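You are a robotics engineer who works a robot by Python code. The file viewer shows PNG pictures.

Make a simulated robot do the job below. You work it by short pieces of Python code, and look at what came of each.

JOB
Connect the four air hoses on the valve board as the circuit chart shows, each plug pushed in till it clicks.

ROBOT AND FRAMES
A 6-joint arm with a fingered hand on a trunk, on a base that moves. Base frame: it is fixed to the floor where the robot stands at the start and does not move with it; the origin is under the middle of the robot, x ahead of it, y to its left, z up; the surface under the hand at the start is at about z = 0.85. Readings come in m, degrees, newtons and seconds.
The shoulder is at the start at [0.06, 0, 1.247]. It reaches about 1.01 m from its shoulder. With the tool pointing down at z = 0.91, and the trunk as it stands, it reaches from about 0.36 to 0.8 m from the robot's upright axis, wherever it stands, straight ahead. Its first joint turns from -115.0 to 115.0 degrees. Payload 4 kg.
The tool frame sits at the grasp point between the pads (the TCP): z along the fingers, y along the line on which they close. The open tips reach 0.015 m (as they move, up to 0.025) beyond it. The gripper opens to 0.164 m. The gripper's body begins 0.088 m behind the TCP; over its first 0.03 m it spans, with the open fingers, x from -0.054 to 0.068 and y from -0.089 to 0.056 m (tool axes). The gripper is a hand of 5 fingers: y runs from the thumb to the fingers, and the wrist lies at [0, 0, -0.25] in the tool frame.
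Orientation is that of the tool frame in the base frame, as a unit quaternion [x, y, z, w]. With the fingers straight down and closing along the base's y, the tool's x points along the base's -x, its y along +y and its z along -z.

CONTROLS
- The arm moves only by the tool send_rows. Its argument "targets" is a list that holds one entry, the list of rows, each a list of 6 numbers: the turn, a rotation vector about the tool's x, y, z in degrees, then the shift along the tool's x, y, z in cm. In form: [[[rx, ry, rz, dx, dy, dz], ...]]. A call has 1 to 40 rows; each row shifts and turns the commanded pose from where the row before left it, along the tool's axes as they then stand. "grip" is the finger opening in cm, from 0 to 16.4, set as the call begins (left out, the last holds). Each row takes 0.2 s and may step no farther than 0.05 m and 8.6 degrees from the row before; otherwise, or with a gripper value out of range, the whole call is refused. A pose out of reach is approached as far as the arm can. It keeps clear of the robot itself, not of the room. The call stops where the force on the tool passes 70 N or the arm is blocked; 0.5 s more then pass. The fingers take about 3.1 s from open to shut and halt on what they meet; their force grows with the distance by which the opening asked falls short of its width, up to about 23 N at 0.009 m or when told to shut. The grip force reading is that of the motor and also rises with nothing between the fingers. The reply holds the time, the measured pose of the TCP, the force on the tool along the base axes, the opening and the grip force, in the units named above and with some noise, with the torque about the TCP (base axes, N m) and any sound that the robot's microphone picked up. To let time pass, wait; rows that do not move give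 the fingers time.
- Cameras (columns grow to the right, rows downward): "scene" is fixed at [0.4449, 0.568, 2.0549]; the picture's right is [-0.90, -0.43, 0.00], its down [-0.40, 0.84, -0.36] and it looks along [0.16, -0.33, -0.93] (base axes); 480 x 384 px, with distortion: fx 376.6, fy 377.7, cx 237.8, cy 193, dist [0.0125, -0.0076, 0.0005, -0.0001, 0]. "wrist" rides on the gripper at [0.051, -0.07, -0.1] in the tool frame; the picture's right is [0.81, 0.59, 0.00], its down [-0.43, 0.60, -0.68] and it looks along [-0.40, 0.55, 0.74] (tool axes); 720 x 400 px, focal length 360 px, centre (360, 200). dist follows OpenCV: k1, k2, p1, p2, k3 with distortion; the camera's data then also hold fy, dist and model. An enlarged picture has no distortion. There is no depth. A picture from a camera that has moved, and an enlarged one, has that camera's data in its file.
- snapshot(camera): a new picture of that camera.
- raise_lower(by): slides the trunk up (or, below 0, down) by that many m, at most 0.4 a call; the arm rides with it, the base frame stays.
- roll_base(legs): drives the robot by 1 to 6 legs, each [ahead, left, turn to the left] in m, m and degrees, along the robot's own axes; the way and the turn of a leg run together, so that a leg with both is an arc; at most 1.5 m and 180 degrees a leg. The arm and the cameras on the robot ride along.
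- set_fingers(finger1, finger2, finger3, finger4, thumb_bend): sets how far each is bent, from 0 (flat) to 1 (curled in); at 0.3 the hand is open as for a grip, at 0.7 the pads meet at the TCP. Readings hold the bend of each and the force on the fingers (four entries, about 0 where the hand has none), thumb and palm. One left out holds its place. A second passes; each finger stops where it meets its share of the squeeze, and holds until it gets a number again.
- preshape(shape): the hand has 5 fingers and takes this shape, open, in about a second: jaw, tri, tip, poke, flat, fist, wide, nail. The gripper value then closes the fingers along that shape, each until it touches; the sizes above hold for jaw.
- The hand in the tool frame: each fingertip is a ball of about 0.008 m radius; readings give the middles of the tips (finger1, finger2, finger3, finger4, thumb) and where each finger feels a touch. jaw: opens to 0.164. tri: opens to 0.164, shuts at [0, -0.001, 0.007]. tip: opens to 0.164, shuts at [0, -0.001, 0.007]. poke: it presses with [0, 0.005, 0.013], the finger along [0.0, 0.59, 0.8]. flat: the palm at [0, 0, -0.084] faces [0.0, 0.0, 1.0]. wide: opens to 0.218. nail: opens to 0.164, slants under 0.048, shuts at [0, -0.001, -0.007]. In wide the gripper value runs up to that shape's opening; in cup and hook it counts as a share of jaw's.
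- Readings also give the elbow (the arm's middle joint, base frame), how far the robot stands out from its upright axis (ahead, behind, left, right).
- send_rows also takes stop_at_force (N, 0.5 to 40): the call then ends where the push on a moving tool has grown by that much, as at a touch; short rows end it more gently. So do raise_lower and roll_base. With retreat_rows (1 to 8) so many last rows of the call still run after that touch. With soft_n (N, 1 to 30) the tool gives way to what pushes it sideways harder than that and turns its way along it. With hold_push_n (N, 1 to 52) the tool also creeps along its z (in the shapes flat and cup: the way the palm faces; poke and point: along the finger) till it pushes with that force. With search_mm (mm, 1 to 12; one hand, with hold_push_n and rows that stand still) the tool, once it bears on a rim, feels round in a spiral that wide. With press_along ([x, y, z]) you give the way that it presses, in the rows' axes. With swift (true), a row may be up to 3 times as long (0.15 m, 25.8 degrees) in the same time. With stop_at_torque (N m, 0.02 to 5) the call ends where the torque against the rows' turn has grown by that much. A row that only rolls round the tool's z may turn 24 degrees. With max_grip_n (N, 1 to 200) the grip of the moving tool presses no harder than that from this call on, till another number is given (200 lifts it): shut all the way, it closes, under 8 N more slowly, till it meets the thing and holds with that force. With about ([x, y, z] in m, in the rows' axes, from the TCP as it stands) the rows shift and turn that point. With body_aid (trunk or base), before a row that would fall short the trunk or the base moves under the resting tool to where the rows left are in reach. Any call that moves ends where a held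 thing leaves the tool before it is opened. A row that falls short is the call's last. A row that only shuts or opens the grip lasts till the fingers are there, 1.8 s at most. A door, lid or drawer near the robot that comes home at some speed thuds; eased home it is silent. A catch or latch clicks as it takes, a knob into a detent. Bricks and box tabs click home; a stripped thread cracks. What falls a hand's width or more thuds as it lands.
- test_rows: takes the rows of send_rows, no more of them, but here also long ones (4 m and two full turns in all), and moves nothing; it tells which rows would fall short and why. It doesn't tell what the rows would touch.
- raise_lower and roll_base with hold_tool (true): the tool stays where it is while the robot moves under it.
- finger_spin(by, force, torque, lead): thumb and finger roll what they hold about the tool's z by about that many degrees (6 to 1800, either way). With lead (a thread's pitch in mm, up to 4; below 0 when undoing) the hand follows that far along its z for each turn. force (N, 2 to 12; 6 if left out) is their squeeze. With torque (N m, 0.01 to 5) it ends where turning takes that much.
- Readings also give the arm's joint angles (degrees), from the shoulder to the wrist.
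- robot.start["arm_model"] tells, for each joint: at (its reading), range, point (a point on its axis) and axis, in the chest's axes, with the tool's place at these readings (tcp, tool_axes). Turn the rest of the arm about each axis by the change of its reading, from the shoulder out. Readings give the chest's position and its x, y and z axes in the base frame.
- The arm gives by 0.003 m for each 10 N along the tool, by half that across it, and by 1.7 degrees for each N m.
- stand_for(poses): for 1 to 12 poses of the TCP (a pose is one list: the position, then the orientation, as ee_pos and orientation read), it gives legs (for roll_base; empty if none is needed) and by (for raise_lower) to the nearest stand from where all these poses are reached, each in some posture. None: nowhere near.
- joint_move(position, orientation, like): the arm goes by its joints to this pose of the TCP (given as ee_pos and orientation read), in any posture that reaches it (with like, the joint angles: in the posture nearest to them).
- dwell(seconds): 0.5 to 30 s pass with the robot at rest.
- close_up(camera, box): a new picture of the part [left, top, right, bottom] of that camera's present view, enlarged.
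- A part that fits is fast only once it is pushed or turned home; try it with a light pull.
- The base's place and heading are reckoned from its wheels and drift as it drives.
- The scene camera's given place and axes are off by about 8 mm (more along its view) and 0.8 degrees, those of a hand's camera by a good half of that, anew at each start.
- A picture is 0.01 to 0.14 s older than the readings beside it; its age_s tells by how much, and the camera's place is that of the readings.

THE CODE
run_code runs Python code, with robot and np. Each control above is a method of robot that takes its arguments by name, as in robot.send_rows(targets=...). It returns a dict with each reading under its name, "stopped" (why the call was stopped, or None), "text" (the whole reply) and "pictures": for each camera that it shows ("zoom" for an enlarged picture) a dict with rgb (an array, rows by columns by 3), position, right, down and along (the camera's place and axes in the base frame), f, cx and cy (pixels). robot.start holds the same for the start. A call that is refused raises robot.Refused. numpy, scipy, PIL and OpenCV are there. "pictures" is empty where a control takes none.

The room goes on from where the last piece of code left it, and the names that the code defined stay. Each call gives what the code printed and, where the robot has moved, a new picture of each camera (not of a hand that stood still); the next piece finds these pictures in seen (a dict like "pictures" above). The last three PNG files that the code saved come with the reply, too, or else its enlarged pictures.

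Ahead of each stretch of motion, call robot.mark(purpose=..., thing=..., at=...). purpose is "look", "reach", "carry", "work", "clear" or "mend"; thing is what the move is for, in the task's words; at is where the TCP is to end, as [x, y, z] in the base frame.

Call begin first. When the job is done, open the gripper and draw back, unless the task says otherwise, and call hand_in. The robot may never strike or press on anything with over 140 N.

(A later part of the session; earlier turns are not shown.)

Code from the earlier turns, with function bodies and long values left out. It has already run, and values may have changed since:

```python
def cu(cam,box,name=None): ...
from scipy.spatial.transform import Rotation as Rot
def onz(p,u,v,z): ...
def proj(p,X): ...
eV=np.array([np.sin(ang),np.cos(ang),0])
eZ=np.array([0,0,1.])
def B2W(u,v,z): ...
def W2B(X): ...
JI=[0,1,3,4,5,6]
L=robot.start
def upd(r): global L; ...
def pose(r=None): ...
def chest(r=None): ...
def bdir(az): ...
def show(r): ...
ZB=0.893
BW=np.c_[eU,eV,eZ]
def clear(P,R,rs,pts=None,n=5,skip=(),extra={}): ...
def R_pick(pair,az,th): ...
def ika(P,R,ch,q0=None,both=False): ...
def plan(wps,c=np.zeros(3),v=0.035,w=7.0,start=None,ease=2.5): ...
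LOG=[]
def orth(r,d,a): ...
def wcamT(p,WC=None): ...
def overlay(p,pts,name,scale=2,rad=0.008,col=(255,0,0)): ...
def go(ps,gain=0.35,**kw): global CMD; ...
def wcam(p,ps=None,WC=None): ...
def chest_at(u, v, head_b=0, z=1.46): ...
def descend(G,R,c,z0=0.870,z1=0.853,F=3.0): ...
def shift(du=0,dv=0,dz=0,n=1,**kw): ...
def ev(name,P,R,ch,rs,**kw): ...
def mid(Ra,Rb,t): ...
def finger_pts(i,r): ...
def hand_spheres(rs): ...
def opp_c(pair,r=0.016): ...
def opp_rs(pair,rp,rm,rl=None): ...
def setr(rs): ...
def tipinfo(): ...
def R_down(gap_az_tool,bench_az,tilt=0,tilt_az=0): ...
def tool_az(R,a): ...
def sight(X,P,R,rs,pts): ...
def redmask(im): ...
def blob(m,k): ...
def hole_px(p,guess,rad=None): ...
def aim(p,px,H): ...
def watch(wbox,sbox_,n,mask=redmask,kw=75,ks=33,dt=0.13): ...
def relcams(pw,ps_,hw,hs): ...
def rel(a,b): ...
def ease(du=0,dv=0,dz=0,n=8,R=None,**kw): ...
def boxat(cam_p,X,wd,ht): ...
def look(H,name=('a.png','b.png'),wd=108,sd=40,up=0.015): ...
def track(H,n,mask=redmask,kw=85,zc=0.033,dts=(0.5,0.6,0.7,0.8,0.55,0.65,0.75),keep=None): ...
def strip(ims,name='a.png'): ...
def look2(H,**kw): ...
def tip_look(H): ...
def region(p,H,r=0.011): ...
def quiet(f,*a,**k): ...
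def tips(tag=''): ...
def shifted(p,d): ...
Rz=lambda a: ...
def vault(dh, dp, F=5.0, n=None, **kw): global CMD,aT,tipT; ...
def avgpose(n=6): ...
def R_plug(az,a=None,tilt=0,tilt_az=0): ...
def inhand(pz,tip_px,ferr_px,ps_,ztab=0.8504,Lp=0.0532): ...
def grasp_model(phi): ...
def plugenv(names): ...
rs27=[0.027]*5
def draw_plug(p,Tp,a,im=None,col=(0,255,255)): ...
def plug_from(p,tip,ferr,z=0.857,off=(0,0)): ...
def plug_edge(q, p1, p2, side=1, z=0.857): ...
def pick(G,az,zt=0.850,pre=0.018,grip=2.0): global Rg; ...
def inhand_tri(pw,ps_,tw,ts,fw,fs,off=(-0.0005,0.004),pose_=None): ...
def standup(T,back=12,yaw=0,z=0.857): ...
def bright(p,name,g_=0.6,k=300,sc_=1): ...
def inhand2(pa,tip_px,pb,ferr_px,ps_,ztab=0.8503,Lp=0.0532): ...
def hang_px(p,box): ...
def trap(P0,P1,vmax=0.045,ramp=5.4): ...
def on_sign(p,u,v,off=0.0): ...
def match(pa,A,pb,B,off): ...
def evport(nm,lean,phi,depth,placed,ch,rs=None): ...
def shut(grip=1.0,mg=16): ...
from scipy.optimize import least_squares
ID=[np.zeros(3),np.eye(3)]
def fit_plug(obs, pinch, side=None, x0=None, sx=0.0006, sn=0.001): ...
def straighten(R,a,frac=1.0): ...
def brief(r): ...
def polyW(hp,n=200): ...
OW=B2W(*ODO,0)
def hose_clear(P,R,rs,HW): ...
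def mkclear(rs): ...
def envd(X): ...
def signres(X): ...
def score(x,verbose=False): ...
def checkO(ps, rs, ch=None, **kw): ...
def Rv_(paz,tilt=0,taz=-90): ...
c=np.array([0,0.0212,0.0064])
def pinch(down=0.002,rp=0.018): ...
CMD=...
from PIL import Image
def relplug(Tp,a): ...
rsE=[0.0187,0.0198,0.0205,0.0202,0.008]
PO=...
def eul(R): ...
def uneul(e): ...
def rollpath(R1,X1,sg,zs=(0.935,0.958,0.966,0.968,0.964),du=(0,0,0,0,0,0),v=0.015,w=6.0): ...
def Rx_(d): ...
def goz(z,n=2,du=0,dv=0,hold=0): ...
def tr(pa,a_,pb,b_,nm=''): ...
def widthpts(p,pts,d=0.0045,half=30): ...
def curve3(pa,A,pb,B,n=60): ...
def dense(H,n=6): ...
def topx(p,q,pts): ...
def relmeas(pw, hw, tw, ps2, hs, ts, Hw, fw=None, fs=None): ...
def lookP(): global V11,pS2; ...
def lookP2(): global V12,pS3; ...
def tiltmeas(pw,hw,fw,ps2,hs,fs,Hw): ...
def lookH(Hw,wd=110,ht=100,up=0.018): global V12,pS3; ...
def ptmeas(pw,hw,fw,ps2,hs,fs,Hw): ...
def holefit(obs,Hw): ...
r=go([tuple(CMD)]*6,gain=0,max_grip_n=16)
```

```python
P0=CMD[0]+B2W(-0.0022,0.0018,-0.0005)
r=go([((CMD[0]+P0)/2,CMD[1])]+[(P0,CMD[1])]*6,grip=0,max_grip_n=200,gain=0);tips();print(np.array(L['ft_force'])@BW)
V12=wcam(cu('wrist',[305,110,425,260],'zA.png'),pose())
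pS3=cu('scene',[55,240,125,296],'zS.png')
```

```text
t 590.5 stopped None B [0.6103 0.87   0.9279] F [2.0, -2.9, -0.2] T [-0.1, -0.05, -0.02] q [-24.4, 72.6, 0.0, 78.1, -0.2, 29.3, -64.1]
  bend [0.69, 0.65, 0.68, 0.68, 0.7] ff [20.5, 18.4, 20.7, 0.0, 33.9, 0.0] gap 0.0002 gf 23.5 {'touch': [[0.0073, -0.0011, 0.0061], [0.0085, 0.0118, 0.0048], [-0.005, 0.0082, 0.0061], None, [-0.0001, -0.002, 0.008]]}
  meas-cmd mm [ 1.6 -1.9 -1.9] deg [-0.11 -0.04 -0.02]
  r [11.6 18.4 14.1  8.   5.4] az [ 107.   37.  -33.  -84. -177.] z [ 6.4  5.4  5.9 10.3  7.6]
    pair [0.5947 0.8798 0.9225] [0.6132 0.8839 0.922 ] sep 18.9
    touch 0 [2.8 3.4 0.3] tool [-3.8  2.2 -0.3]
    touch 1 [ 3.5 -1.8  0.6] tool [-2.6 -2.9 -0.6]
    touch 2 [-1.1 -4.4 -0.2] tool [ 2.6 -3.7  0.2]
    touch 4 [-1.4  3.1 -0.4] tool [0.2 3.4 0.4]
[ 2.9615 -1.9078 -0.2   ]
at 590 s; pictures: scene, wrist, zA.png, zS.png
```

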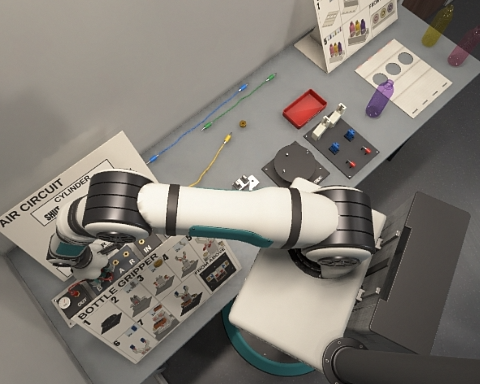

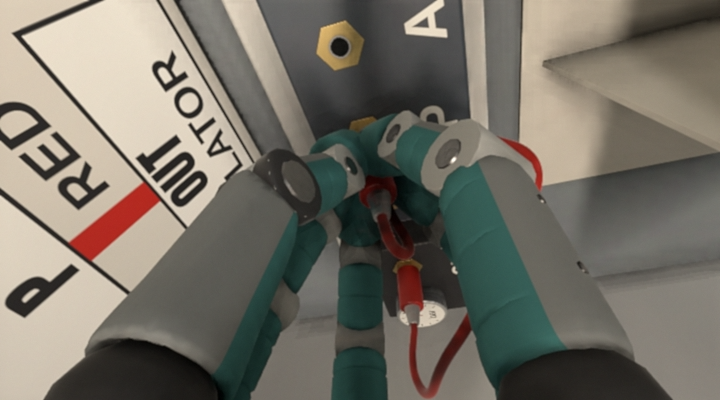

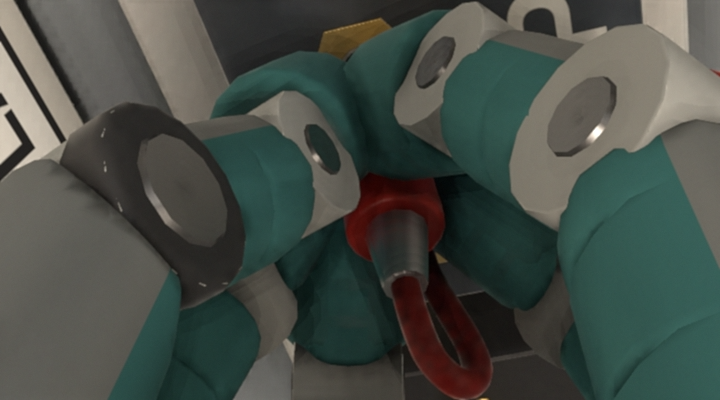

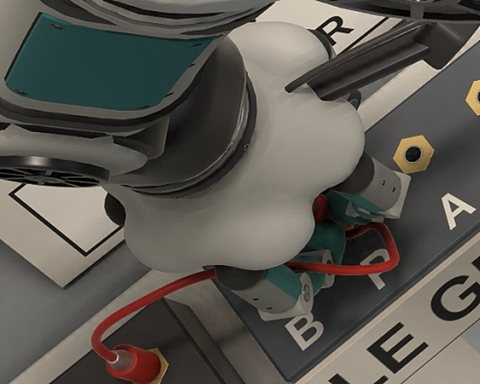

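```python
def ringfit(p,rear,ferr,cen,hole=None,sh=0.001):
    q=wcam(p,ID)
    def un(x):
        a=np.array([x[3],x[4],1.0]);return x[:3],a/np.linalg.norm(a)
    def res(x):
        T,a=un(x);k=q['f']/0.13*0.0002;out=list((proj(q,T-a*0.0435)-rear)/k)+list((proj(q,T-a*0.0532)-ferr)/k)
        out+=list((T+a*((cen[2]-T[2])/a[2])-cen)[:2]/0.0007)
        if hole is not None: out+=list((T+a*((hole[2]-T[2])/a[2])-hole)[:2]/sh)
        return np.array(out)
    s=least_squares(res,[0,0,0.038,0,0],x_scale=[1e-3]*3+[0.02]*2);T,a=un(s.x)
    print('tip',np.round(T*1000,1),'a',np.round(a,3),'res',np.round(s.fun,1));return T,a
def ringcen():
    tc=[np.array(x) for x in L['touch'] if x is not None];t=np.array(tc)
    s=least_squares(lambda x:np.hypot(t[:,0]-x[0],t[:,1]-x[1])-x[2],[0,0,0.007]);print('ring centre',np.round(s.x*1000,1));return np.array([s.x[0],s.x[1],t[:,2].mean()])
pw=wcam(robot.snapshot(camera='wrist')['pictures']['wrist'],pose())
Am=onz(pw,340,47,ZB);print('A hole',W2B(Am));Hm=Am+eV*0.040
P,R=pose();hT=R.T@(Hm-P);print('hole tool',hT*1000)
cen=ringcen()
Tq,aq=ringfit(V12,np.array([394,215.]),np.array([404,285.]),cen)
Tq,aq=ringfit(V12,np.array([394,215.]),np.array([404,285.]),cen,hT)
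print('axis world',(R@aq)@BW,'depth',ZB-(P+R@Tq)[2])
Image.fromarray(draw_plug(wcam(V12,ID),Tq,aq)).save('zA.png')
```

```text
A hole [0.6083 0.8322 0.893 ]
hole tool [ 1.1206  2.8338 34.8944]
ring centre [2.8 5.8 8.2]
tip [ 13.9 -18.4  34.7] a [ 0.279 -0.621  0.733] res [ 0.1  1.2 -0.1 -1.2  0.3 -0.1]
tip [ 3.6 -1.8 43.2] a [ 0.033 -0.221  0.975] res [ 0.2  4.7 -0.2 -4.3 -0.7  1.2  2.2 -2.8]
axis world [ 0.049  -0.22   -0.9743] depth 0.008246513435830938
at 590 s; pictures: zA.png
```

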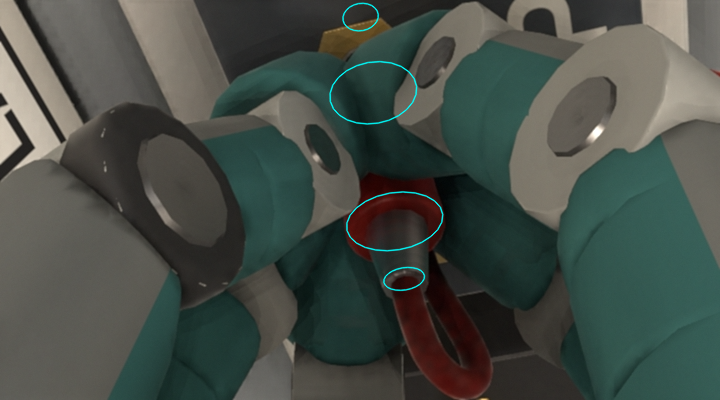

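```python
robot.mark(purpose='work',thing='press red plug into P',at=[float(x) for x in CMD[0]-eZ*0.014])
X=CMD[0]+CMD[1]@hT;R2=Rot.from_rotvec(np.cross(eZ,bdir(-42))*np.radians(5)).as_matrix()@CMD[1]
ps=plan([(X+B2W(0.0005,-0.0003,-0.001),R2),(X+B2W(0.0005,-0.0003,-0.007),R2)],hT,v=0.002,w=2,ease=0)
r=go(ps,gain=0,stop_at_force=14);brief(r);print(np.array(L['ft_force'])@BW)
V12=wcam(cu('wrist',[305,110,425,260],'zA.png'),pose())
```

```text
t 592.0 stopped None B [0.6132 0.8688 0.9238] F [2.2, -2.1, 2.8] T [-0.07, -0.08, -0.01] q [-22.0, 73.6, 0.0, 77.2, 9.8, 29.6, -75.3]
  bend [0.69, 0.65, 0.68, 0.68, 0.7] ff [22.7, 20.9, 22.4, 0.0, 38.3, 0.1] gap 0.0 gf 22.7 {'touch': [[0.0076, -0.0008, 0.0058], [0.008, 0.0123, 0.0046], [-0.005, 0.0085, 0.0063], None, [0.0004, -0.0023, 0.0082]]}
  meas-cmd mm [ 1.8 -0.8  1.4] deg [-0.13 -0.33 -0.03]
  t 592.0 z 0.9238 cmd 0.9224 F [2.2, -2.1, 2.8] heard None None
[ 2.8384 -1.0924  2.8   ]
at 592 s; pictures: scene, wrist, zA.png
```

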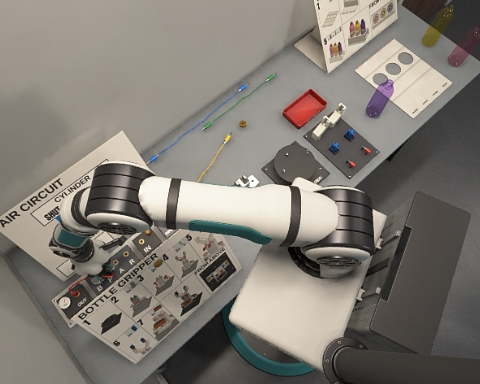

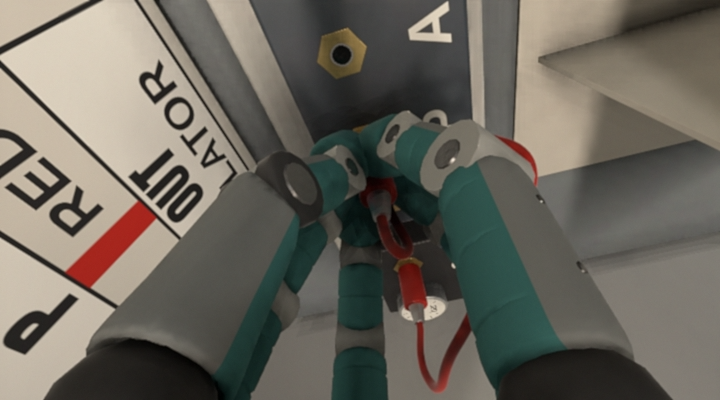

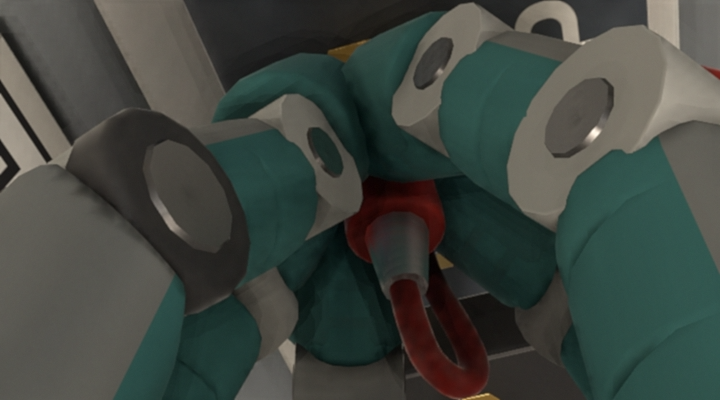

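```python
def press(Fmax=28,step=0.005,zmin=0.895):
    heard=[]
    for k in range(8):
        F=np.array(L['ft_force'])@BW
        if F[2]>=Fmax or CMD[0][2]<zmin: break
        lat=np.where(np.abs(F[:2])>1.2,np.clip(F[:2]*0.0004,-0.0016,0.0016),0)
        dz=min(step,max(0.0015,(Fmax+3-F[2])*0.00038))
        r=goz(CMD[0][2]-dz,n=3,du=lat[0],dv=lat[1]);print('     F',np.round(np.array(r['ft_force'])@BW,1),'ff',r['finger forces'][:5])
        if r.get('heard'): heard.append(r['heard'])
    return heard
def pull(zb,F=8.0):
    lat=np.array(L['ft_force'])@BW
    goz(zb+0.0065,n=5,du=-0.0002*lat[0]*0,dv=0,hold=2)
    for k in range(2):
        if L['ft_force'][2]<-F+0.5 or pose()[0][2]>zb+0.0055: break
        goz(CMD[0][2]+0.0017,n=2,hold=2)
    print('pull',np.array(L['ft_force'])@BW,'rise',round((pose()[0][2]-zb)*1000,1));return L['ft_force'][2]<-F+0.5
print(press());zb=pose()[0][2];tips()
```

```text
t 592.9 z 0.9201 cmd 0.9174 F [0.9, -3.1, 7.8] heard None None
     F [ 2.  -2.5  7.8] ff [23.2, 21.2, 22.7, 0.1, 38.7]
  t 593.7 z 0.9167 cmd 0.9124 F [-2.3, -1.5, 13.9] heard None None
     F [-1.5 -2.3 13.9] ff [24.4, 22.8, 23.2, 0.0, 39.1]
  t 594.4 z 0.9134 cmd 0.9074 F [-0.7, 1.4, 16.2] heard snap None
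     F [-1.2  1.  16.2] ff [24.0, 23.4, 24.0, 0.0, 38.9]
  t 595.2 z 0.9129 cmd 0.9024 F [-2.2, -0.1, 26.6] heard None None
     F [-2.  -0.9 26.6] ff [25.5, 24.9, 25.3, 0.0, 40.5]
  t 596.0 z 0.9131 cmd 0.9008 F [-2.0, -3.5, 28.5] heard None None
     F [-0.5 -4.  28.5] ff [26.1, 24.5, 25.4, 0.0, 41.8]
['snap']
  r [11.6 19.2 14.2  7.9  3.7] az [107.  38. -33. -71. 180.] z [6.4 5.9 6.1 9.8 7.3]
    pair [0.5982 0.8784 0.9089] [0.6175 0.8824 0.9078] sep 19.8
    touch 0 [3.6 3.9 0.2] tool [-4.8  2.4 -0.2]
    touch 1 [ 3.9 -2.   1.3] tool [-2.9 -3.1 -1.7]
    touch 2 [-2.5 -3.7 -0.3] tool [ 3.6 -2.6  0.2]
    touch 4 [-1.   2.9 -0.4] tool [-0.1  3.   0.7]
at 596 s; pictures: scene, wrist
```

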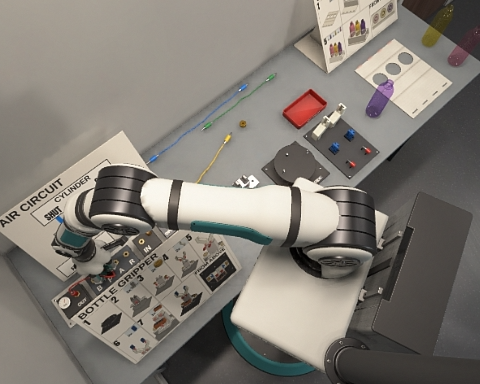

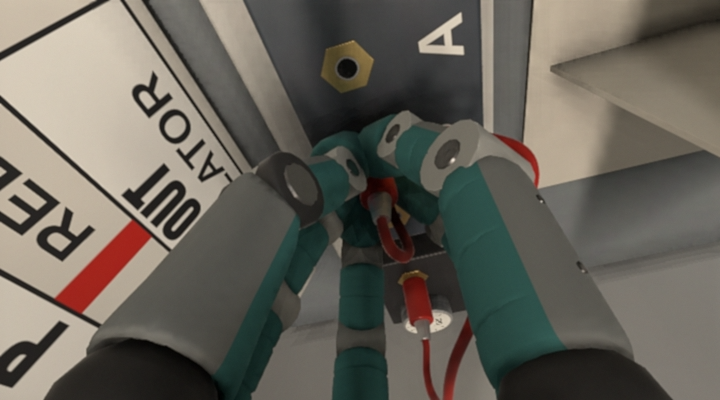

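```python
robot.mark(purpose='work',thing='pull check of red plug in P',at=[float(x) for x in CMD[0]+eZ*0.018])
print(pull(zb))
```

```text
t 597.5 z 0.9164 cmd 0.9196 F [3.2, 1.4, -3.2] heard None None
  t 598.4 z 0.9179 cmd 0.9213 F [5.9, 1.6, -4.6] heard None None
  t 599.3 z 0.9172 cmd 0.923 F [4.2, 1.0, -3.3] heard None None
pull [ 3.4924  2.5384 -3.3   ] rise 4.1
False
at 599 s; pictures: scene, wrist
```

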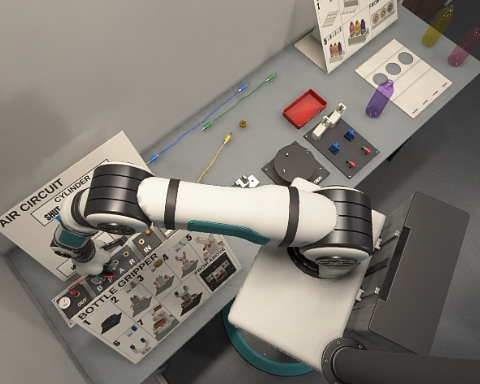

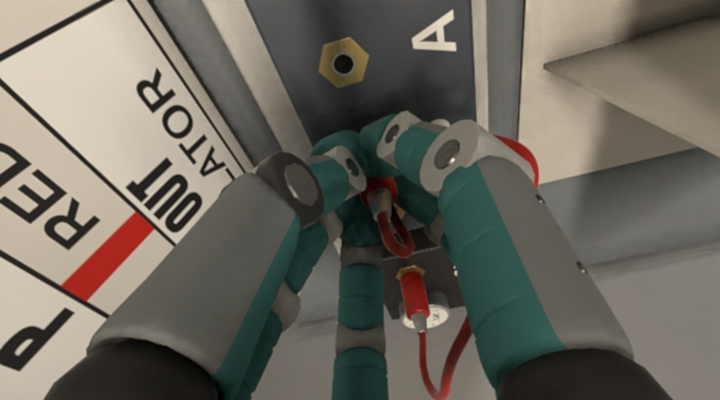

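```python
robot.mark(purpose='work',thing='lift red plug clear of P',at=[float(x) for x in CMD[0]+eZ*0.012])
d=B2W(0.001,0.0008,zb+0.0225-CMD[0][2]);r=quiet(go,[(CMD[0]+d*(i+1)/5,CMD[1]) for i in range(5)]+[(CMD[0]+d,CMD[1])],gain=0,stop_at_force=8);brief(r);print(np.array(L['ft_force'])@BW)
pzA=cu('wrist',[300,85,420,152],'zA.png')
```

```text
t 600.9 z 0.9345 cmd 0.9356 F [-0.3, -0.4, 0.2] heard pop None
[-0.1231 -0.4846  0.2   ]
at 601 s; pictures: scene, wrist, zA.png
```

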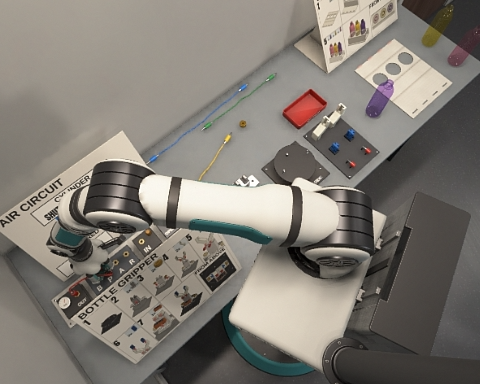

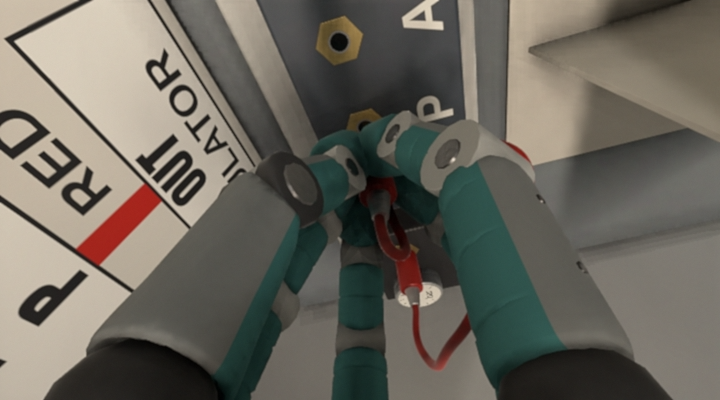

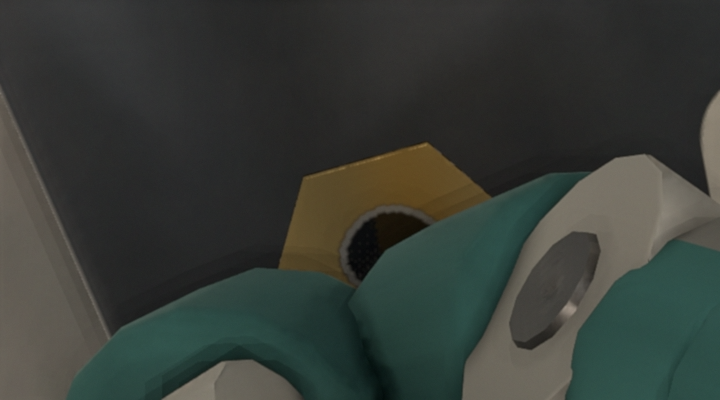

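```python
robot.mark(purpose='work',thing='press red plug into P',at=[float(x) for x in CMD[0]-eZ*0.022])
r=quiet(shift,du=-0.0005,dv=-0.0004,dz=-0.0135,n=5,gain=0,stop_at_force=7);brief(r);print(np.array(L['ft_force'])@BW)
if not r['stopped']:
    print(press(step=0.007));zb=pose()[0][2]
    robot.mark(purpose='work',thing='pull check of red plug in P',at=[float(x) for x in CMD[0]+eZ*0.018])
    print(pull(zb))
```

```text
t 602.3 z 0.9224 cmd 0.9221 F [1.5, -0.8, 2.3] heard None None
[ 1.6923 -0.1616  2.3   ]
  t 603.2 z 0.9184 cmd 0.9151 F [0.1, -2.0, 10.5] heard None None
     F [ 0.9 -1.8 10.5] ff [24.7, 22.2, 23.1, 0.1, 40.5]
  t 604.0 z 0.913 cmd 0.9081 F [0.3, -2.0, 15.6] heard snap None
     F [ 1.  -1.7 15.6] ff [25.0, 22.6, 23.7, 0.1, 41.3]
  t 604.8 z 0.9136 cmd 0.9022 F [-0.1, -0.6, 25.7] heard None None
     F [ 0.1 -0.6 25.7] ff [26.1, 24.4, 25.0, 0.0, 43.0]
  t 605.5 z 0.9133 cmd 0.9002 F [-2.0, -1.8, 31.5] heard None None
     F [-1.2 -2.4 31.5] ff [27.0, 25.1, 25.5, 0.1, 44.3]
['snap']
  t 607.0 z 0.9142 cmd 0.9198 F [4.3, 2.9, -9.5] heard None None
pull [ 2.8539  4.3307 -9.5   ] rise 0.9
True
at 607 s; pictures: scene, wrist
```

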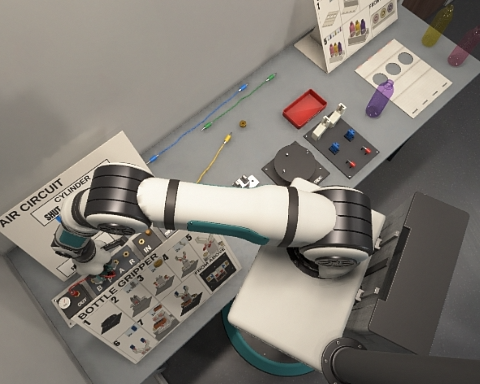

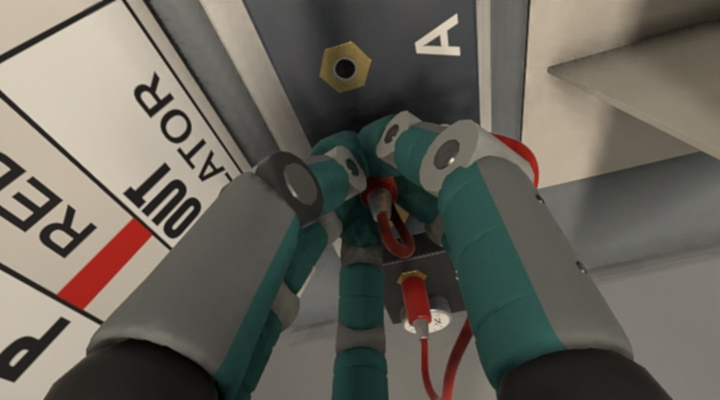

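```python
robot.mark(purpose='clear',thing='red plug in P',at=[float(x) for x in B2W(0.606,0.876,1.03)])
P0=CMD[0]-eZ*0.004
r=go([(P0,CMD[1])]*4,grip=3.4,gain=0);tips()
ps=plan([(B2W(0.609,0.872,0.945),Rv_(111,2,-42)),(B2W(0.606,0.875,0.98),Rv_(112)),(B2W(0.606,0.876,1.025),Rv_(110))],v=0.010)
r=go(ps,stop_at_force=4);tips();print(np.array(L['ft_force'])@BW)
pS3=cu('scene',[35,225,135,305],'zS.png')
```

```text
t 608.3 stopped None B [0.6133 0.866  0.914 ] F [0.3, -0.6, -0.2] T [0.0, 0.01, 0.01] q [-21.8, 74.7, 0.0, 76.5, 10.2, 29.3, -75.9]
  bend [0.62, 0.6, 0.62, 0.62, 0.62] ff [0.0, 0.0, 0.1, 0.0, 0.0, 0.1] gap 0.0329 gf 0.1 {}
  meas-cmd mm [ 0.1 -0.7 -1.8] deg [ 0.04 -0.14 -0.03]
  r [23.8 27.5 24.9 23.6 24.4] az [ 110.   36.  -36. -106. -179.] z [7.4 7.1 7.1 6.8 6.4]
    pair [0.59   0.8814 0.9092] [0.6192 0.8904 0.908 ] sep 30.7
t 613.5 stopped None B [0.6058 0.875  1.0243] F [0.5, 0.3, -1.2] T [-0.07, 0.02, -0.01] q [-25.1, 59.4, 0.0, 87.1, -0.3, 33.3, -62.3]
  bend [0.62, 0.62, 0.62, 0.62, 0.62] ff [0.1, 0.0, 0.1, 0.0, 0.0, 0.0] gap 0.0326 gf 0.0 {}
  meas-cmd mm [-0.2 -1.  -0.7] deg [-0.17 -0.19 -0.36]
  r [24.3 25.4 24.9 23.6 24.4] az [ 108.   38.  -36. -106. -179.] z [7.5 7.6 7.1 6.8 6.4]
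    pair [0.5843 0.8885 1.0166] [0.6127 0.8989 1.0172] sep 30.2
[ 0.3462  0.4692 -1.2   ]
at 613 s; pictures: scene, wrist, zS.png
```

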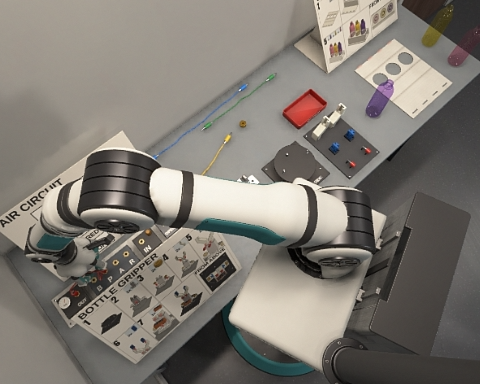

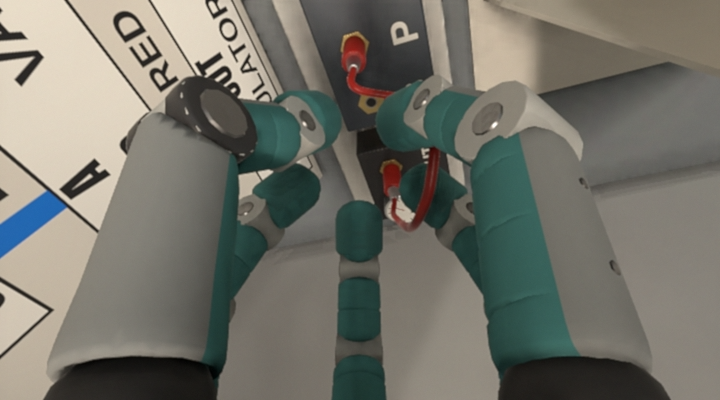

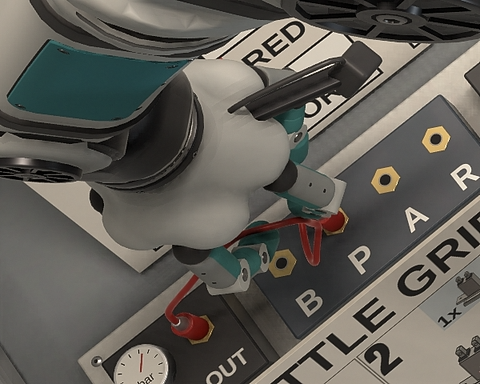

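```python
ps=plan([(CMD[0]+B2W(-0.002,0.004,-0.003),CMD[1])],v=0.001)[:6];ps+= [ps[-1]]*(6-len(ps));checkO(ps,[0.05]*5,skip=('table',))
r=go(ps,grip=8.0,stop_at_force=4);tips();print(np.array(L['ft_force'])@BW)
pS3=cu('scene',[35,225,135,305],'zS.png')
```

```text
6 rows; qmin [-25.  59.  86.  -0.  33. -63.] qmax [-25.  60.  87.  -0.  34. -62.] maxstep [0. 0. 1. 0. 0. 0.] end [-25.  60.  86.  -0.  34. -62.] 
    [(56, 'rib2', 'f2prox', 3), (59, 'bsign', 'palm', 4), (87, 'air', 'f4tip', 0), (113, 'blocks', 'f2tip', 5), (118, 'gauge', 'f3tip', 5)]
t 616.0 stopped None B [0.6049 0.8784 1.0213] F [0.3, -0.8, -0.5] T [0.02, -0.02, 0.01] q [-25.3, 60.0, 0.0, 86.3, -0.2, 33.5, -62.2]
  bend [0.5, 0.5, 0.51, 0.5, 0.51] ff [0.0, 0.0, 0.0, 0.0, 0.1, 0.0] gap 0.0793 gf 0.1 {}
  meas-cmd mm [ 0.6 -0.6 -1. ] deg [ 0.04 -0.19 -0.12]
  r [48.1 47.8 48.6 48.9 47.8] az [ 108.   36.  -36. -108. -180.] z [7.5 6.4 7.5 7.6 7.2]
    pair [0.5652 0.9049 1.0147] [0.6186 0.9251 1.0138] sep 57.0
[ 0.5846 -0.6231 -0.5   ]
at 616 s; pictures: scene, wrist, zS.png
```

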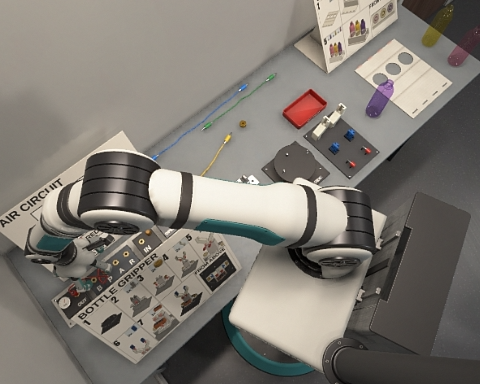

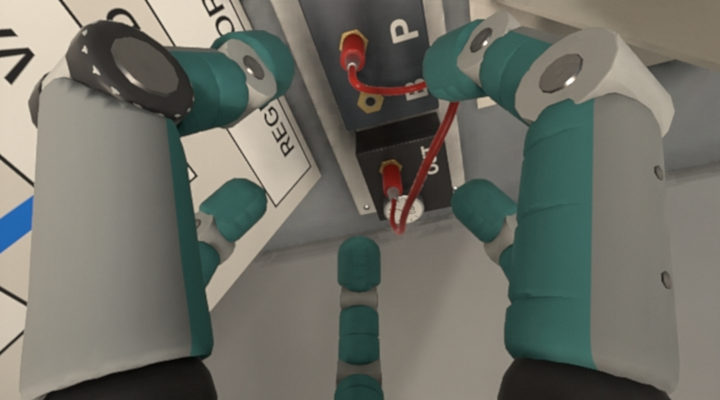

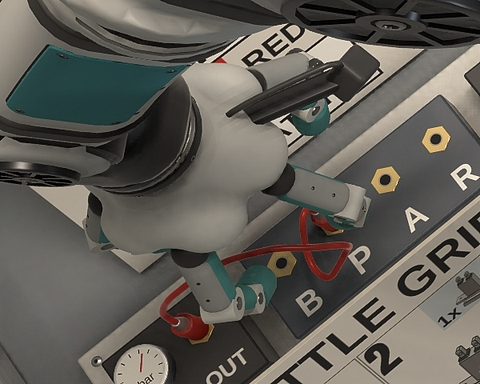

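```python
S0=robot.snapshot(camera='scene')['pictures']['scene']
pA=cu('scene',[140,60,290,180],'zA.png');Image.fromarray(pA['rgb']).resize((960,768),Image.BICUBIC).save('zA.png')
pB=cu('scene',[212,124,247,152],'zB.png')
print(pB['f'])
```

```text
5159.0
at 616 s; pictures: zA.png, zB.png
```

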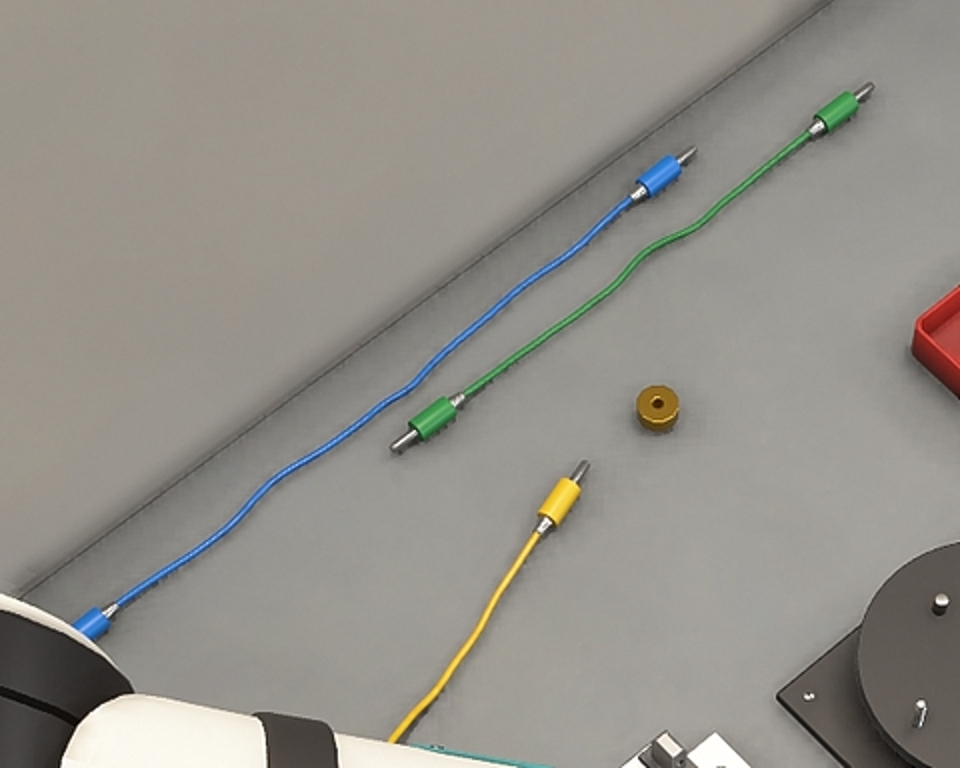

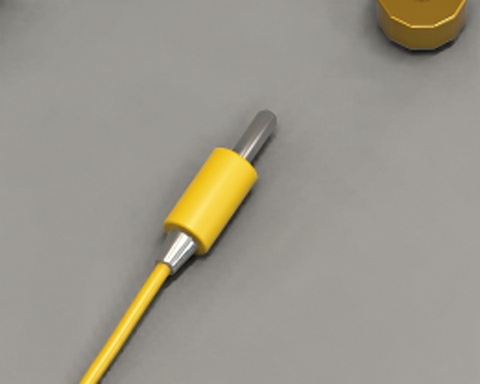

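```python
TY,aY,azY=plug_from(pB,(269,114),(166,266),off=(-0.001,0.005))
GY=TY-aY*0.0395;print(W2B(GY))
Rg=R_pick('23',azY,45);ch=chest();chO=(ch[0]-OW,ch[1])
ev('pick',B2W(*(GY@BW)[:2],0.8595)-Rg@c,Rg,ch,rs27)
t0=np.array([0.0015,-0.0075,0.0345]);a0=np.array([0.03,-0.68,0.73]);a0/=np.linalg.norm(a0)
for lean in (-90,-80,-70,-60):
    R=R_plug(lean+180,a0);P=B2W(*PO['R'],ZB-0.010)-R@t0
    s=ika(P-OW,R,chO,both=True);print(lean,np.round(s[0][0][JI]),clear(P-OW,R,rsE,s[1],n=4,skip=('table',),extra=plugenv(['OPEN','P'])))
Xh=B2W(*(GY@BW)[:2],0.850+0.030)
ps=plan([(B2W(0.615,0.865,1.07),Rv_(110)),(B2W(0.640,0.72,1.085),Rv_(110,5,110)),(B2W(0.675,0.50,1.04),Rv_(111,22,112)),(Xh+eZ*0.04-aY*0.01,mid(Rv_(111,22,112),Rg,0.9)),(Xh,Rg)],c,v=0.035,w=5)
checkO(ps,[0.035]*5,skip=('table',))
```

```text
len 53.0 az -72.1 tip [0.7314 0.2477 0.857 ]
[0.7193 0.2853 0.857 ]
    pick [[23, 83, 87, -99, 43, -13], [23, 83, 87, 81, -43, 167]] [(52, 'nut', 'f5tip'), (81, 'module', 'palm'), (95, 'turn', 'f1prox')]
-90 [   0.   75.  101.  112.   42. -177.] [(-1, 'cone', 'f5prox'), (1, 'blocks', 'f5tip'), (20, 'plugOPEN', 'palm'), (30, 'rib1', 'cam')]
-80 [   2.   76.   95.   95.   42. -171.] [(-2, 'cone', 'f5prox'), (1, 'blocks', 'f5tip'), (13, 'plugOPEN', 'cam'), (33, 'air', 'f4prox')]
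-70 [   2.   78.   89.   80.   44. -164.] [(-7, 'plugOPEN', 'cam'), (1, 'blocks', 'f5tip'), (8, 'cone', 'f5prox'), (26, 'air', 'f4prox')]
-60 [   2.   80.   82.   67.   48. -159.] [(1, 'blocks', 'f5tip'), (6, 'plugOPEN', 'cam'), (20, 'cone', 'f1prox'), (21, 'air', 'f4prox')]
23 rows; qmin [-25.  43.  86. -99.  27. -70.] qmax [ 23.  80. 114.  -0.  43. -13.] maxstep [3. 6. 5. 9. 3. 6.] end [ 23.  80.  91. -99.  43. -13.] 
    [(59, 'nut', 'f1tip', 22), (63, 'rib2', 'f2prox', 0), (64, 'bsign', 'palm', 0), (68, 'air', 'f4mid', 11), (92, 'module', 'palm', 22)]
at 616 s; pictures: none, as the robot has not moved
```

```python
for dv in (0,-0.12):
  chx=(chO[0]+eV*dv,chO[1])
  for nm in ('R','A'):
    for lean in (-110,-100,-90,-80,-70,-60,-50):
        R=R_plug(lean+180,a0);P=B2W(*PO[nm],ZB-0.009)-R@t0
        s=ika(P-OW,R,chx,both=True);print(dv,nm,lean,np.round(s[0][0][JI]),clear(P-OW,R,rsE,s[1],n=3,skip=('table','blocks'),extra=plugenv(['OPEN','P'])))
```

```text
0 R -110 [ -6.  74. 109. 143.  46. 175.] [(-11, 'bsign', 'wrist'), (-4, 'rib1', 'wrist'), (21, 'cone', 'f5prox')]
0 R -100 [ -2.  75. 105. 128.  43. 177.] [(7, 'rib1', 'cam'), (8, 'cone', 'f5prox'), (20, 'bsign', 'wrist')]
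0 R -90 [   0.   75.  101.  112.   42. -177.] [(-1, 'cone', 'f5prox'), (21, 'plugOPEN', 'f5prox'), (30, 'rib1', 'cam')]
0 R -80 [   2.   76.   95.   95.   42. -171.] [(-1, 'cone', 'f5prox'), (13, 'plugOPEN', 'cam'), (33, 'air', 'f4prox')]
0 R -70 [   2.   78.   89.   80.   44. -164.] [(-7, 'plugOPEN', 'cam'), (8, 'cone', 'f5prox'), (26, 'air', 'f4prox')]
0 R -60 [   2.   80.   83.   67.   48. -159.] [(6, 'plugOPEN', 'cam'), (21, 'cone', 'f5prox'), (22, 'air', 'f4prox')]
0 R -50 [   1.   82.   75.   56.   53. -155.] [(14, 'cone', 'f1prox'), (19, 'air', 'f4prox'), (31, 'plugOPEN', 'cam')]
0 A -110 [-11.  75. 106. 147.  43. 177.] [(-10, 'bsign', 'wrist'), (-3, 'rib1', 'wrist'), (23, 'plugP', 'f2tip')]
0 A -100 [  -7.   75.  102.  131.   41. -180.] [(20, 'bsign', 'wrist'), (25, 'plugP', 'f2tip'), (28, 'rib1', 'wrist')]
0 A -90 [  -5.   76.   98.  114.   40. -174.] [(25, 'cone', 'f5prox'), (27, 'plugP', 'f2tip'), (41, 'air', 'f4prox')]
0 A -80 [  -3.   77.   93.   97.   41. -167.] [(24, 'plugOPEN', 'cam'), (25, 'cone', 'f5prox'), (27, 'plugP', 'f3tip')]
0 A -70 [  -2.   79.   86.   81.   43. -160.] [(6, 'plugOPEN', 'cam'), (22, 'cone', 'cam'), (24, 'plugP', 'f3tip')]
0 A -60 [  -2.   81.   79.   68.   47. -155.] [(17, 'plugOPEN', 'cam'), (21, 'air', 'f4prox'), (22, 'plugP', 'f3tip')]
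0 A -50 [  -2.   84.   71.   57.   53. -151.] [(18, 'air', 'f4prox'), (20, 'plugP', 'f3tip'), (35, 'cone', 'cam')]
-0.12 R -110 [ -20.   76.   98.  152.   37. -178.] [(-11, 'bsign', 'wrist'), (-4, 'rib1', 'wrist'), (21, 'cone', 'f5prox')]
-0.12 R -100 [ -16.   76.   95.  135.   37. -173.] [(7, 'rib1', 'cam'), (8, 'cone', 'f5prox'), (20, 'bsign', 'wrist')]
-0.12 R -90 [ -13.   77.   90.  117.   36. -167.] [(-1, 'cone', 'f5prox'), (21, 'plugOPEN', 'f5prox'), (30, 'rib1', 'cam')]
-0.12 R -80 [ -11.   79.   85.   99.   38. -159.] [(-1, 'cone', 'f5prox'), (13, 'plugOPEN', 'cam'), (33, 'air', 'f4prox')]
-0.12 R -70 [ -10.   81.   78.   83.   42. -152.] [(-7, 'plugOPEN', 'cam'), (8, 'cone', 'f5prox'), (26, 'air', 'f4prox')]
-0.12 R -60 [ -10.   84.   70.   69.   47. -146.] [(6, 'plugOPEN', 'cam'), (21, 'cone', 'f5prox'), (22, 'air', 'f4prox')]
-0.12 R -50 [ -10.   88.   61.   58.   54. -142.] [(14, 'cone', 'f1prox'), (19, 'air', 'f4prox'), (31, 'plugOPEN', 'cam')]
-0.12 A -110 [ -24.   77.   93.  154.   34. -176.] [(-10, 'bsign', 'wrist'), (-3, 'rib1', 'wrist'), (23, 'plugP', 'f2tip')]
-0.12 A -100 [ -20.   78.   90.  135.   33. -170.] [(20, 'bsign', 'wrist'), (25, 'plugP', 'f2tip'), (28, 'rib1', 'wrist')]
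-0.12 A -90 [ -17.   79.   86.  116.   34. -162.] [(25, 'cone', 'f5prox'), (27, 'plugP', 'f2tip'), (41, 'air', 'f4prox')]
-0.12 A -80 [ -15.   81.   80.   98.   36. -154.] [(24, 'plugOPEN', 'cam'), (25, 'cone', 'f5prox'), (27, 'plugP', 'f3tip')]
-0.12 A -70 [ -14.   83.   73.   82.   41. -146.] [(6, 'plugOPEN', 'cam'), (22, 'cone', 'cam'), (24, 'plugP', 'f3tip')]
-0.12 A -60 [ -13.   86.   64.   68.   47. -141.] [(17, 'plugOPEN', 'cam'), (21, 'air', 'f4prox'), (22, 'plugP', 'f3tip')]
-0.12 A -50 [ -13.   91.   53.   57.   55. -137.] [(18, 'air', 'f4prox'), (20, 'plugP', 'f3tip'), (35, 'cone', 'cam')]
at 616 s; pictures: none, as the robot has not moved
```

```python
Xh=B2W(*(GY@BW)[:2],0.850+0.045+0.15)
ps=plan([(B2W(0.610,0.872,1.06),Rv_(110)),(B2W(0.635,0.76,1.095),Rv_(110,4,110)),(B2W(0.675,0.52,1.085),Rv_(109,24,110)),(Xh,Rg)],c,v=0.04,w=5)
checkO(ps,[0.048]*5,skip=('table',))
robot.mark(purpose='reach',thing='yellow hose second plug',at=[float(x) for x in B2W(*(GY@BW)[:2],0.8595)-Rg@c])
r=go(ps)
P0=pose()[0]
r=upd(robot.raise_lower(by=-0.15));show(r);dz=pose()[0][2]-P0[2];print(dz,r['chest position'])
CMD=[CMD[0]+eZ*dz,CMD[1]];print((pose()[0]-CMD[0])@BW*1000)
pz=cu('wrist',[290,60,470,240],'z.png')
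```

```text
19 rows; qmin [-25.  41.  86. -92.  32. -68.] qmax [ 23.  60. 115.   0.  42. -23.] maxstep [3. 4. 4. 8. 2. 4.] end [ 23.  55. 109. -92.  42. -23.] 
    [(60, 'rib2', 'f2prox', 0), (62, 'bsign', 'f2prox', 1), (74, 'air', 'f4tip', 9), (93, 'wall', 'f4prox', 18), (110, 'rib1', 'f1prox', 5)]
t 620.8 stopped None B [0.722  0.2762 1.0647] F [-0.9, 0.1, 0.3] T [-0.03, 0.0, 0.03] q [22.6, 54.1, 0.0, 109.9, -91.5, 42.1, -22.9]
  bend [0.5, 0.5, 0.51, 0.5, 0.51] ff [0.0, 0.0, 0.1, 0.0, 0.0, 0.0] gap 0.0793 gf 0.0 {}
  meas-cmd mm [-0.5  0.9  0.2] deg [ 0.05 -0.04 -0.17]
t 623.2 stopped None B [0.7222 0.2762 0.9178] F [0.1, -0.5, -0.4] T [0.01, 0.02, -0.04] q [22.6, 54.0, 0.0, 109.9, -91.4, 42.1, -23.1]
  bend [0.5, 0.5, 0.51, 0.5, 0.51] ff [0.0, 0.1, 0.0, 0.1, 0.0, 0.0] gap 0.0793 gf 0.0 {}
-0.14690000000000003 [0.3082, 0.3335, 1.2955]
[-0.0979  0.5649  0.1195]
at 623 s; pictures: scene, wrist, z.png
```

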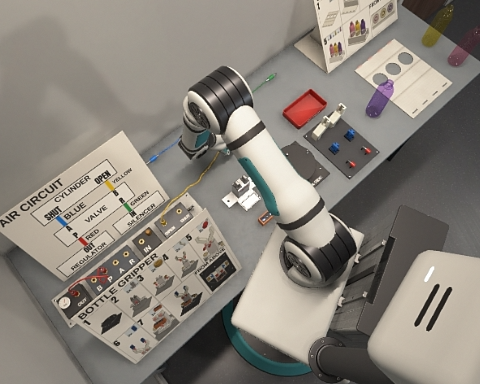

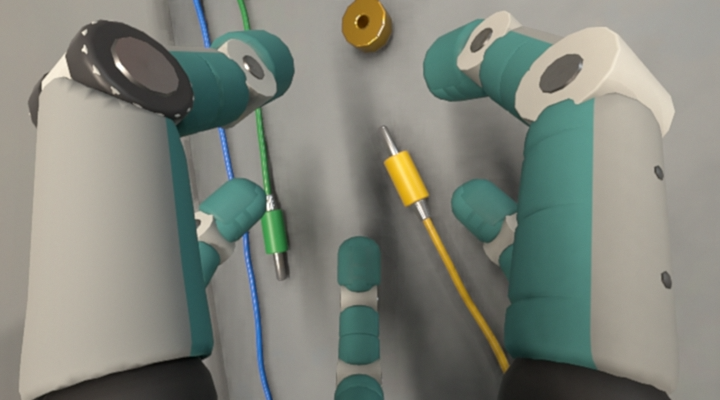

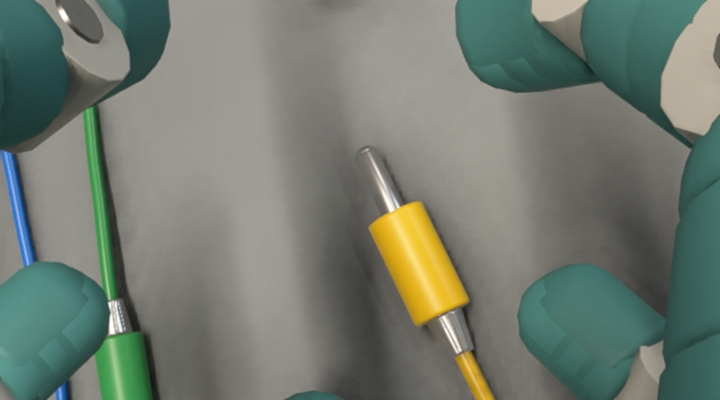

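```python
q=wcam(pz,CMD)
T1,a1,az1=plug_from(q,(367,150),(463,351));T2,a2,az2=plug_edge(q,(369,227),(416,325),side=1)
TY=(T1+T2)/2;azY=(az1+az2)/2;aY=bdir(azY);GY=TY-aY*0.0400;G=(GY@BW)[:2];Rg=R_pick('23',azY,45);print(G)
wp=plan([(B2W(G[0],G[1],0.866),Rg)],c,v=0.007,ease=2)
r=go(wp,grip=3.8);tips()
pz=cu('wrist',[290,110,470,290],'z.png')
```

```text
len 53.0 az -72.5 tip [0.732  0.2446 0.857 ]
edge: az -72.2 tip [0.7331 0.2436 0.857 ]
[0.7204 0.2822]
t 624.9 stopped None B [0.7244 0.272  0.8844] F [-0.1, 0.2, 0.2] T [0.01, 0.01, -0.02] q [23.1, 59.0, 0.0, 106.7, -93.9, 42.1, -20.4]
  bend [0.61, 0.61, 0.61, 0.61, 0.61] ff [0.0, 0.0, 0.1, 0.0, 0.1, 0.0] gap 0.0374 gf 0.1 {}
  meas-cmd mm [ 0.8 -0.2 -1.1] deg [ 0.03  0.01 -0.12]
  r [27.8 26.3 27.3 26.6 26.8] az [ 108.   37.  -36. -109.  180.] z [7.4 5.2 5.8 7.  7.7]
    pair [0.7059 0.2779 0.8659] [0.7363 0.2878 0.8647] sep 32.0
at 625 s; pictures: scene, wrist, z.png
```

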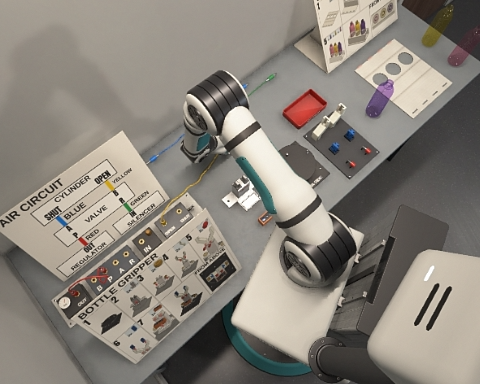

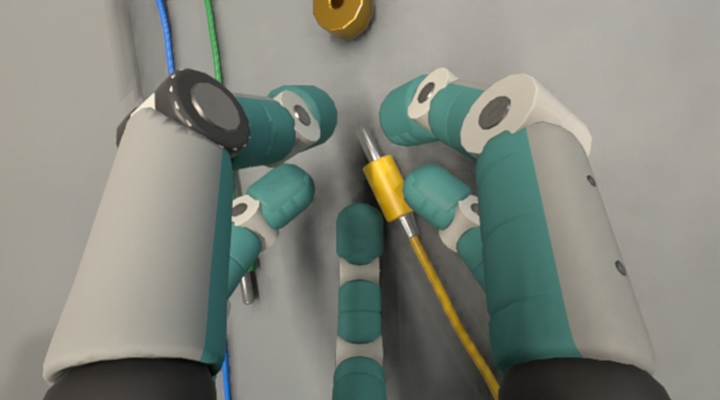

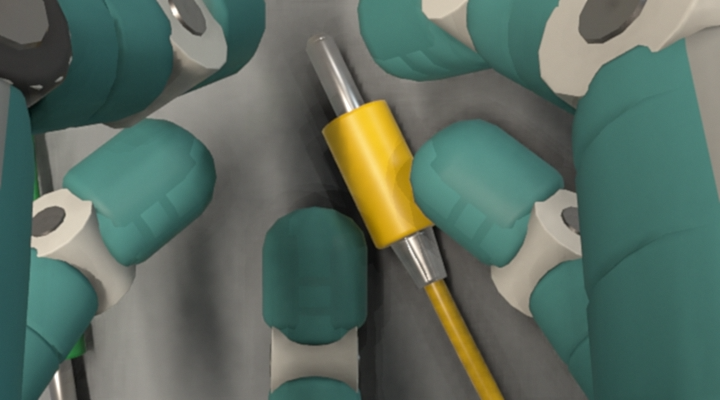

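```python
q=wcam(pz,CMD)
T1,a1,az1=plug_from(q,(318,39),(435,281));T2,a2,az2=plug_edge(q,(322,131),(376,246),side=1)
TY=(T1+T2)/2;aY=bdir((az1+az2)/2);relplug(TY,aY)
def setdown(Tp,a,zt=0.850,s0=0.0392):
    G=((Tp-a*s0)@BW)[:2];Rg=CMD[1]
    wp=plan([(B2W(G[0],G[1],zt+0.0125),Rg)],c,v=0.0025,ease=0)
    wp2=plan([(B2W(G[0],G[1],zt+0.004),Rg)],c,v=0.0012,ease=0,start=wp[-1])
    r=go(wp+wp2,stop_at_force=3.0,max_grip_n=16);tips()
    return r['stopped'] is not None and min(r['finger forces'][1:3])>0.4
def state(tag=''):
    t=np.array(L['fingertips']);print(tag,'t',L['t'],'r',np.round(np.hypot(t[:,0],t[:,1])*1000,1),'az',np.round(np.degrees(np.arctan2(t[1:3,0],t[1:3,1]))),'sep',round(np.linalg.norm(t[1]-t[2])*1000,1),L['finger forces'][:5],'gf',L['grasp_force'],'z',L['ee_pos'][2],'Fz',L['ft_force'][2])
def dw(s):
    r=upd(robot.dwell(seconds=s));LOG.append(r);state('dwell')
def close2():
    quiet(go,[(CMD[0]-eZ*z_,CMD[1]) for z_ in (0.001,0.0018,0.0022,0.0022)],gain=0,grip=2.8);state('2.8')
    dw(1.5)
    t=np.array(L['fingertips'])
    if np.hypot(*t[4,:2])<0.018: dw(3.0)
ok=setdown(TY,aY);print(ok)
if ok: close2();tips()
pz=cu('wrist',[290,110,470,290],'z.png')
```

```text
len 53.8 az -72.0 tip [0.7322 0.2458 0.857 ]
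edge: az -72.3 tip [0.7329 0.2447 0.857 ]
  f2 [0.7053 0.278  0.8666] s 39.5 lat -15.9
  f3 [0.7357 0.288  0.8655] s 39.7 lat 16.1
t 626.8 stopped stopped in row 7: the force on the tool changed by as much as was asked; the commanded pose now lies on the row's line, as far along as the tool got B [0.7238 0.2731 0.8787] F [-0.6, -1.5, 1.9] T [0.01, -0.01, 0.02] q [23.0, 59.8, 0.0, 106.3, -94.2, 42.1, -19.8]
  bend [0.61, 0.61, 0.61, 0.61, 0.61] ff [0.0, 1.0, 0.7, 0.0, 0.0, 0.0] gap 0.0374 gf 0.1 {'touch': [None, [0.0151, 0.0294, 0.0116], [-0.0149, 0.0292, 0.0106], None, None]}
  meas-cmd mm [ 0.   0.5 -0. ] deg [ 0.06 -0.09 -0.03]
  r [27.8 26.5 25.9 27.2 26.8] az [ 108.   36.  -36. -108.  180.] z [7.4 7.2 6.  6.8 7.7]
    pair [0.7058 0.2779 0.8585] [0.735  0.2878 0.8596] sep 30.8
    touch 1 [-0.2  2.6 -8.8] tool [-0.6  8.   4.4]
    touch 2 [-0.9  2.3 -9. ] tool [0.2 8.1 4.6]
True
2.8 t 628.7 r [21.9 22.7 21.8 22.  22.1] az [ 38. -36.] sep 27.0 [0.0, 1.3, 1.7, 0.1, 0.1] gf 0.2 z 0.8773 Fz 1.4
dwell t 630.2 r [21.9 22.5 22.5 22.  22.1] az [ 36. -34.] sep 25.7 [0.0, 3.0, 2.3, 0.0, 0.0] gf 0.0 z 0.8773 Fz 1.1
  r [21.9 22.5 22.5 22.  22.1] az [ 110.   36.  -34. -108. -178.] z [7.2 5.6 5.6 7.  6.7]
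    pair [0.7081 0.2769 0.8604] [0.7326 0.2849 0.8602] sep 25.7
    touch 1 [ 4.5  0.5 -4.5] tool [-4.4  2.6  3.8]
    touch 2 [-3.8 -2.6 -2.9] tool [4.4 1.1 3. ]
at 630 s; pictures: scene, wrist, z.png
```

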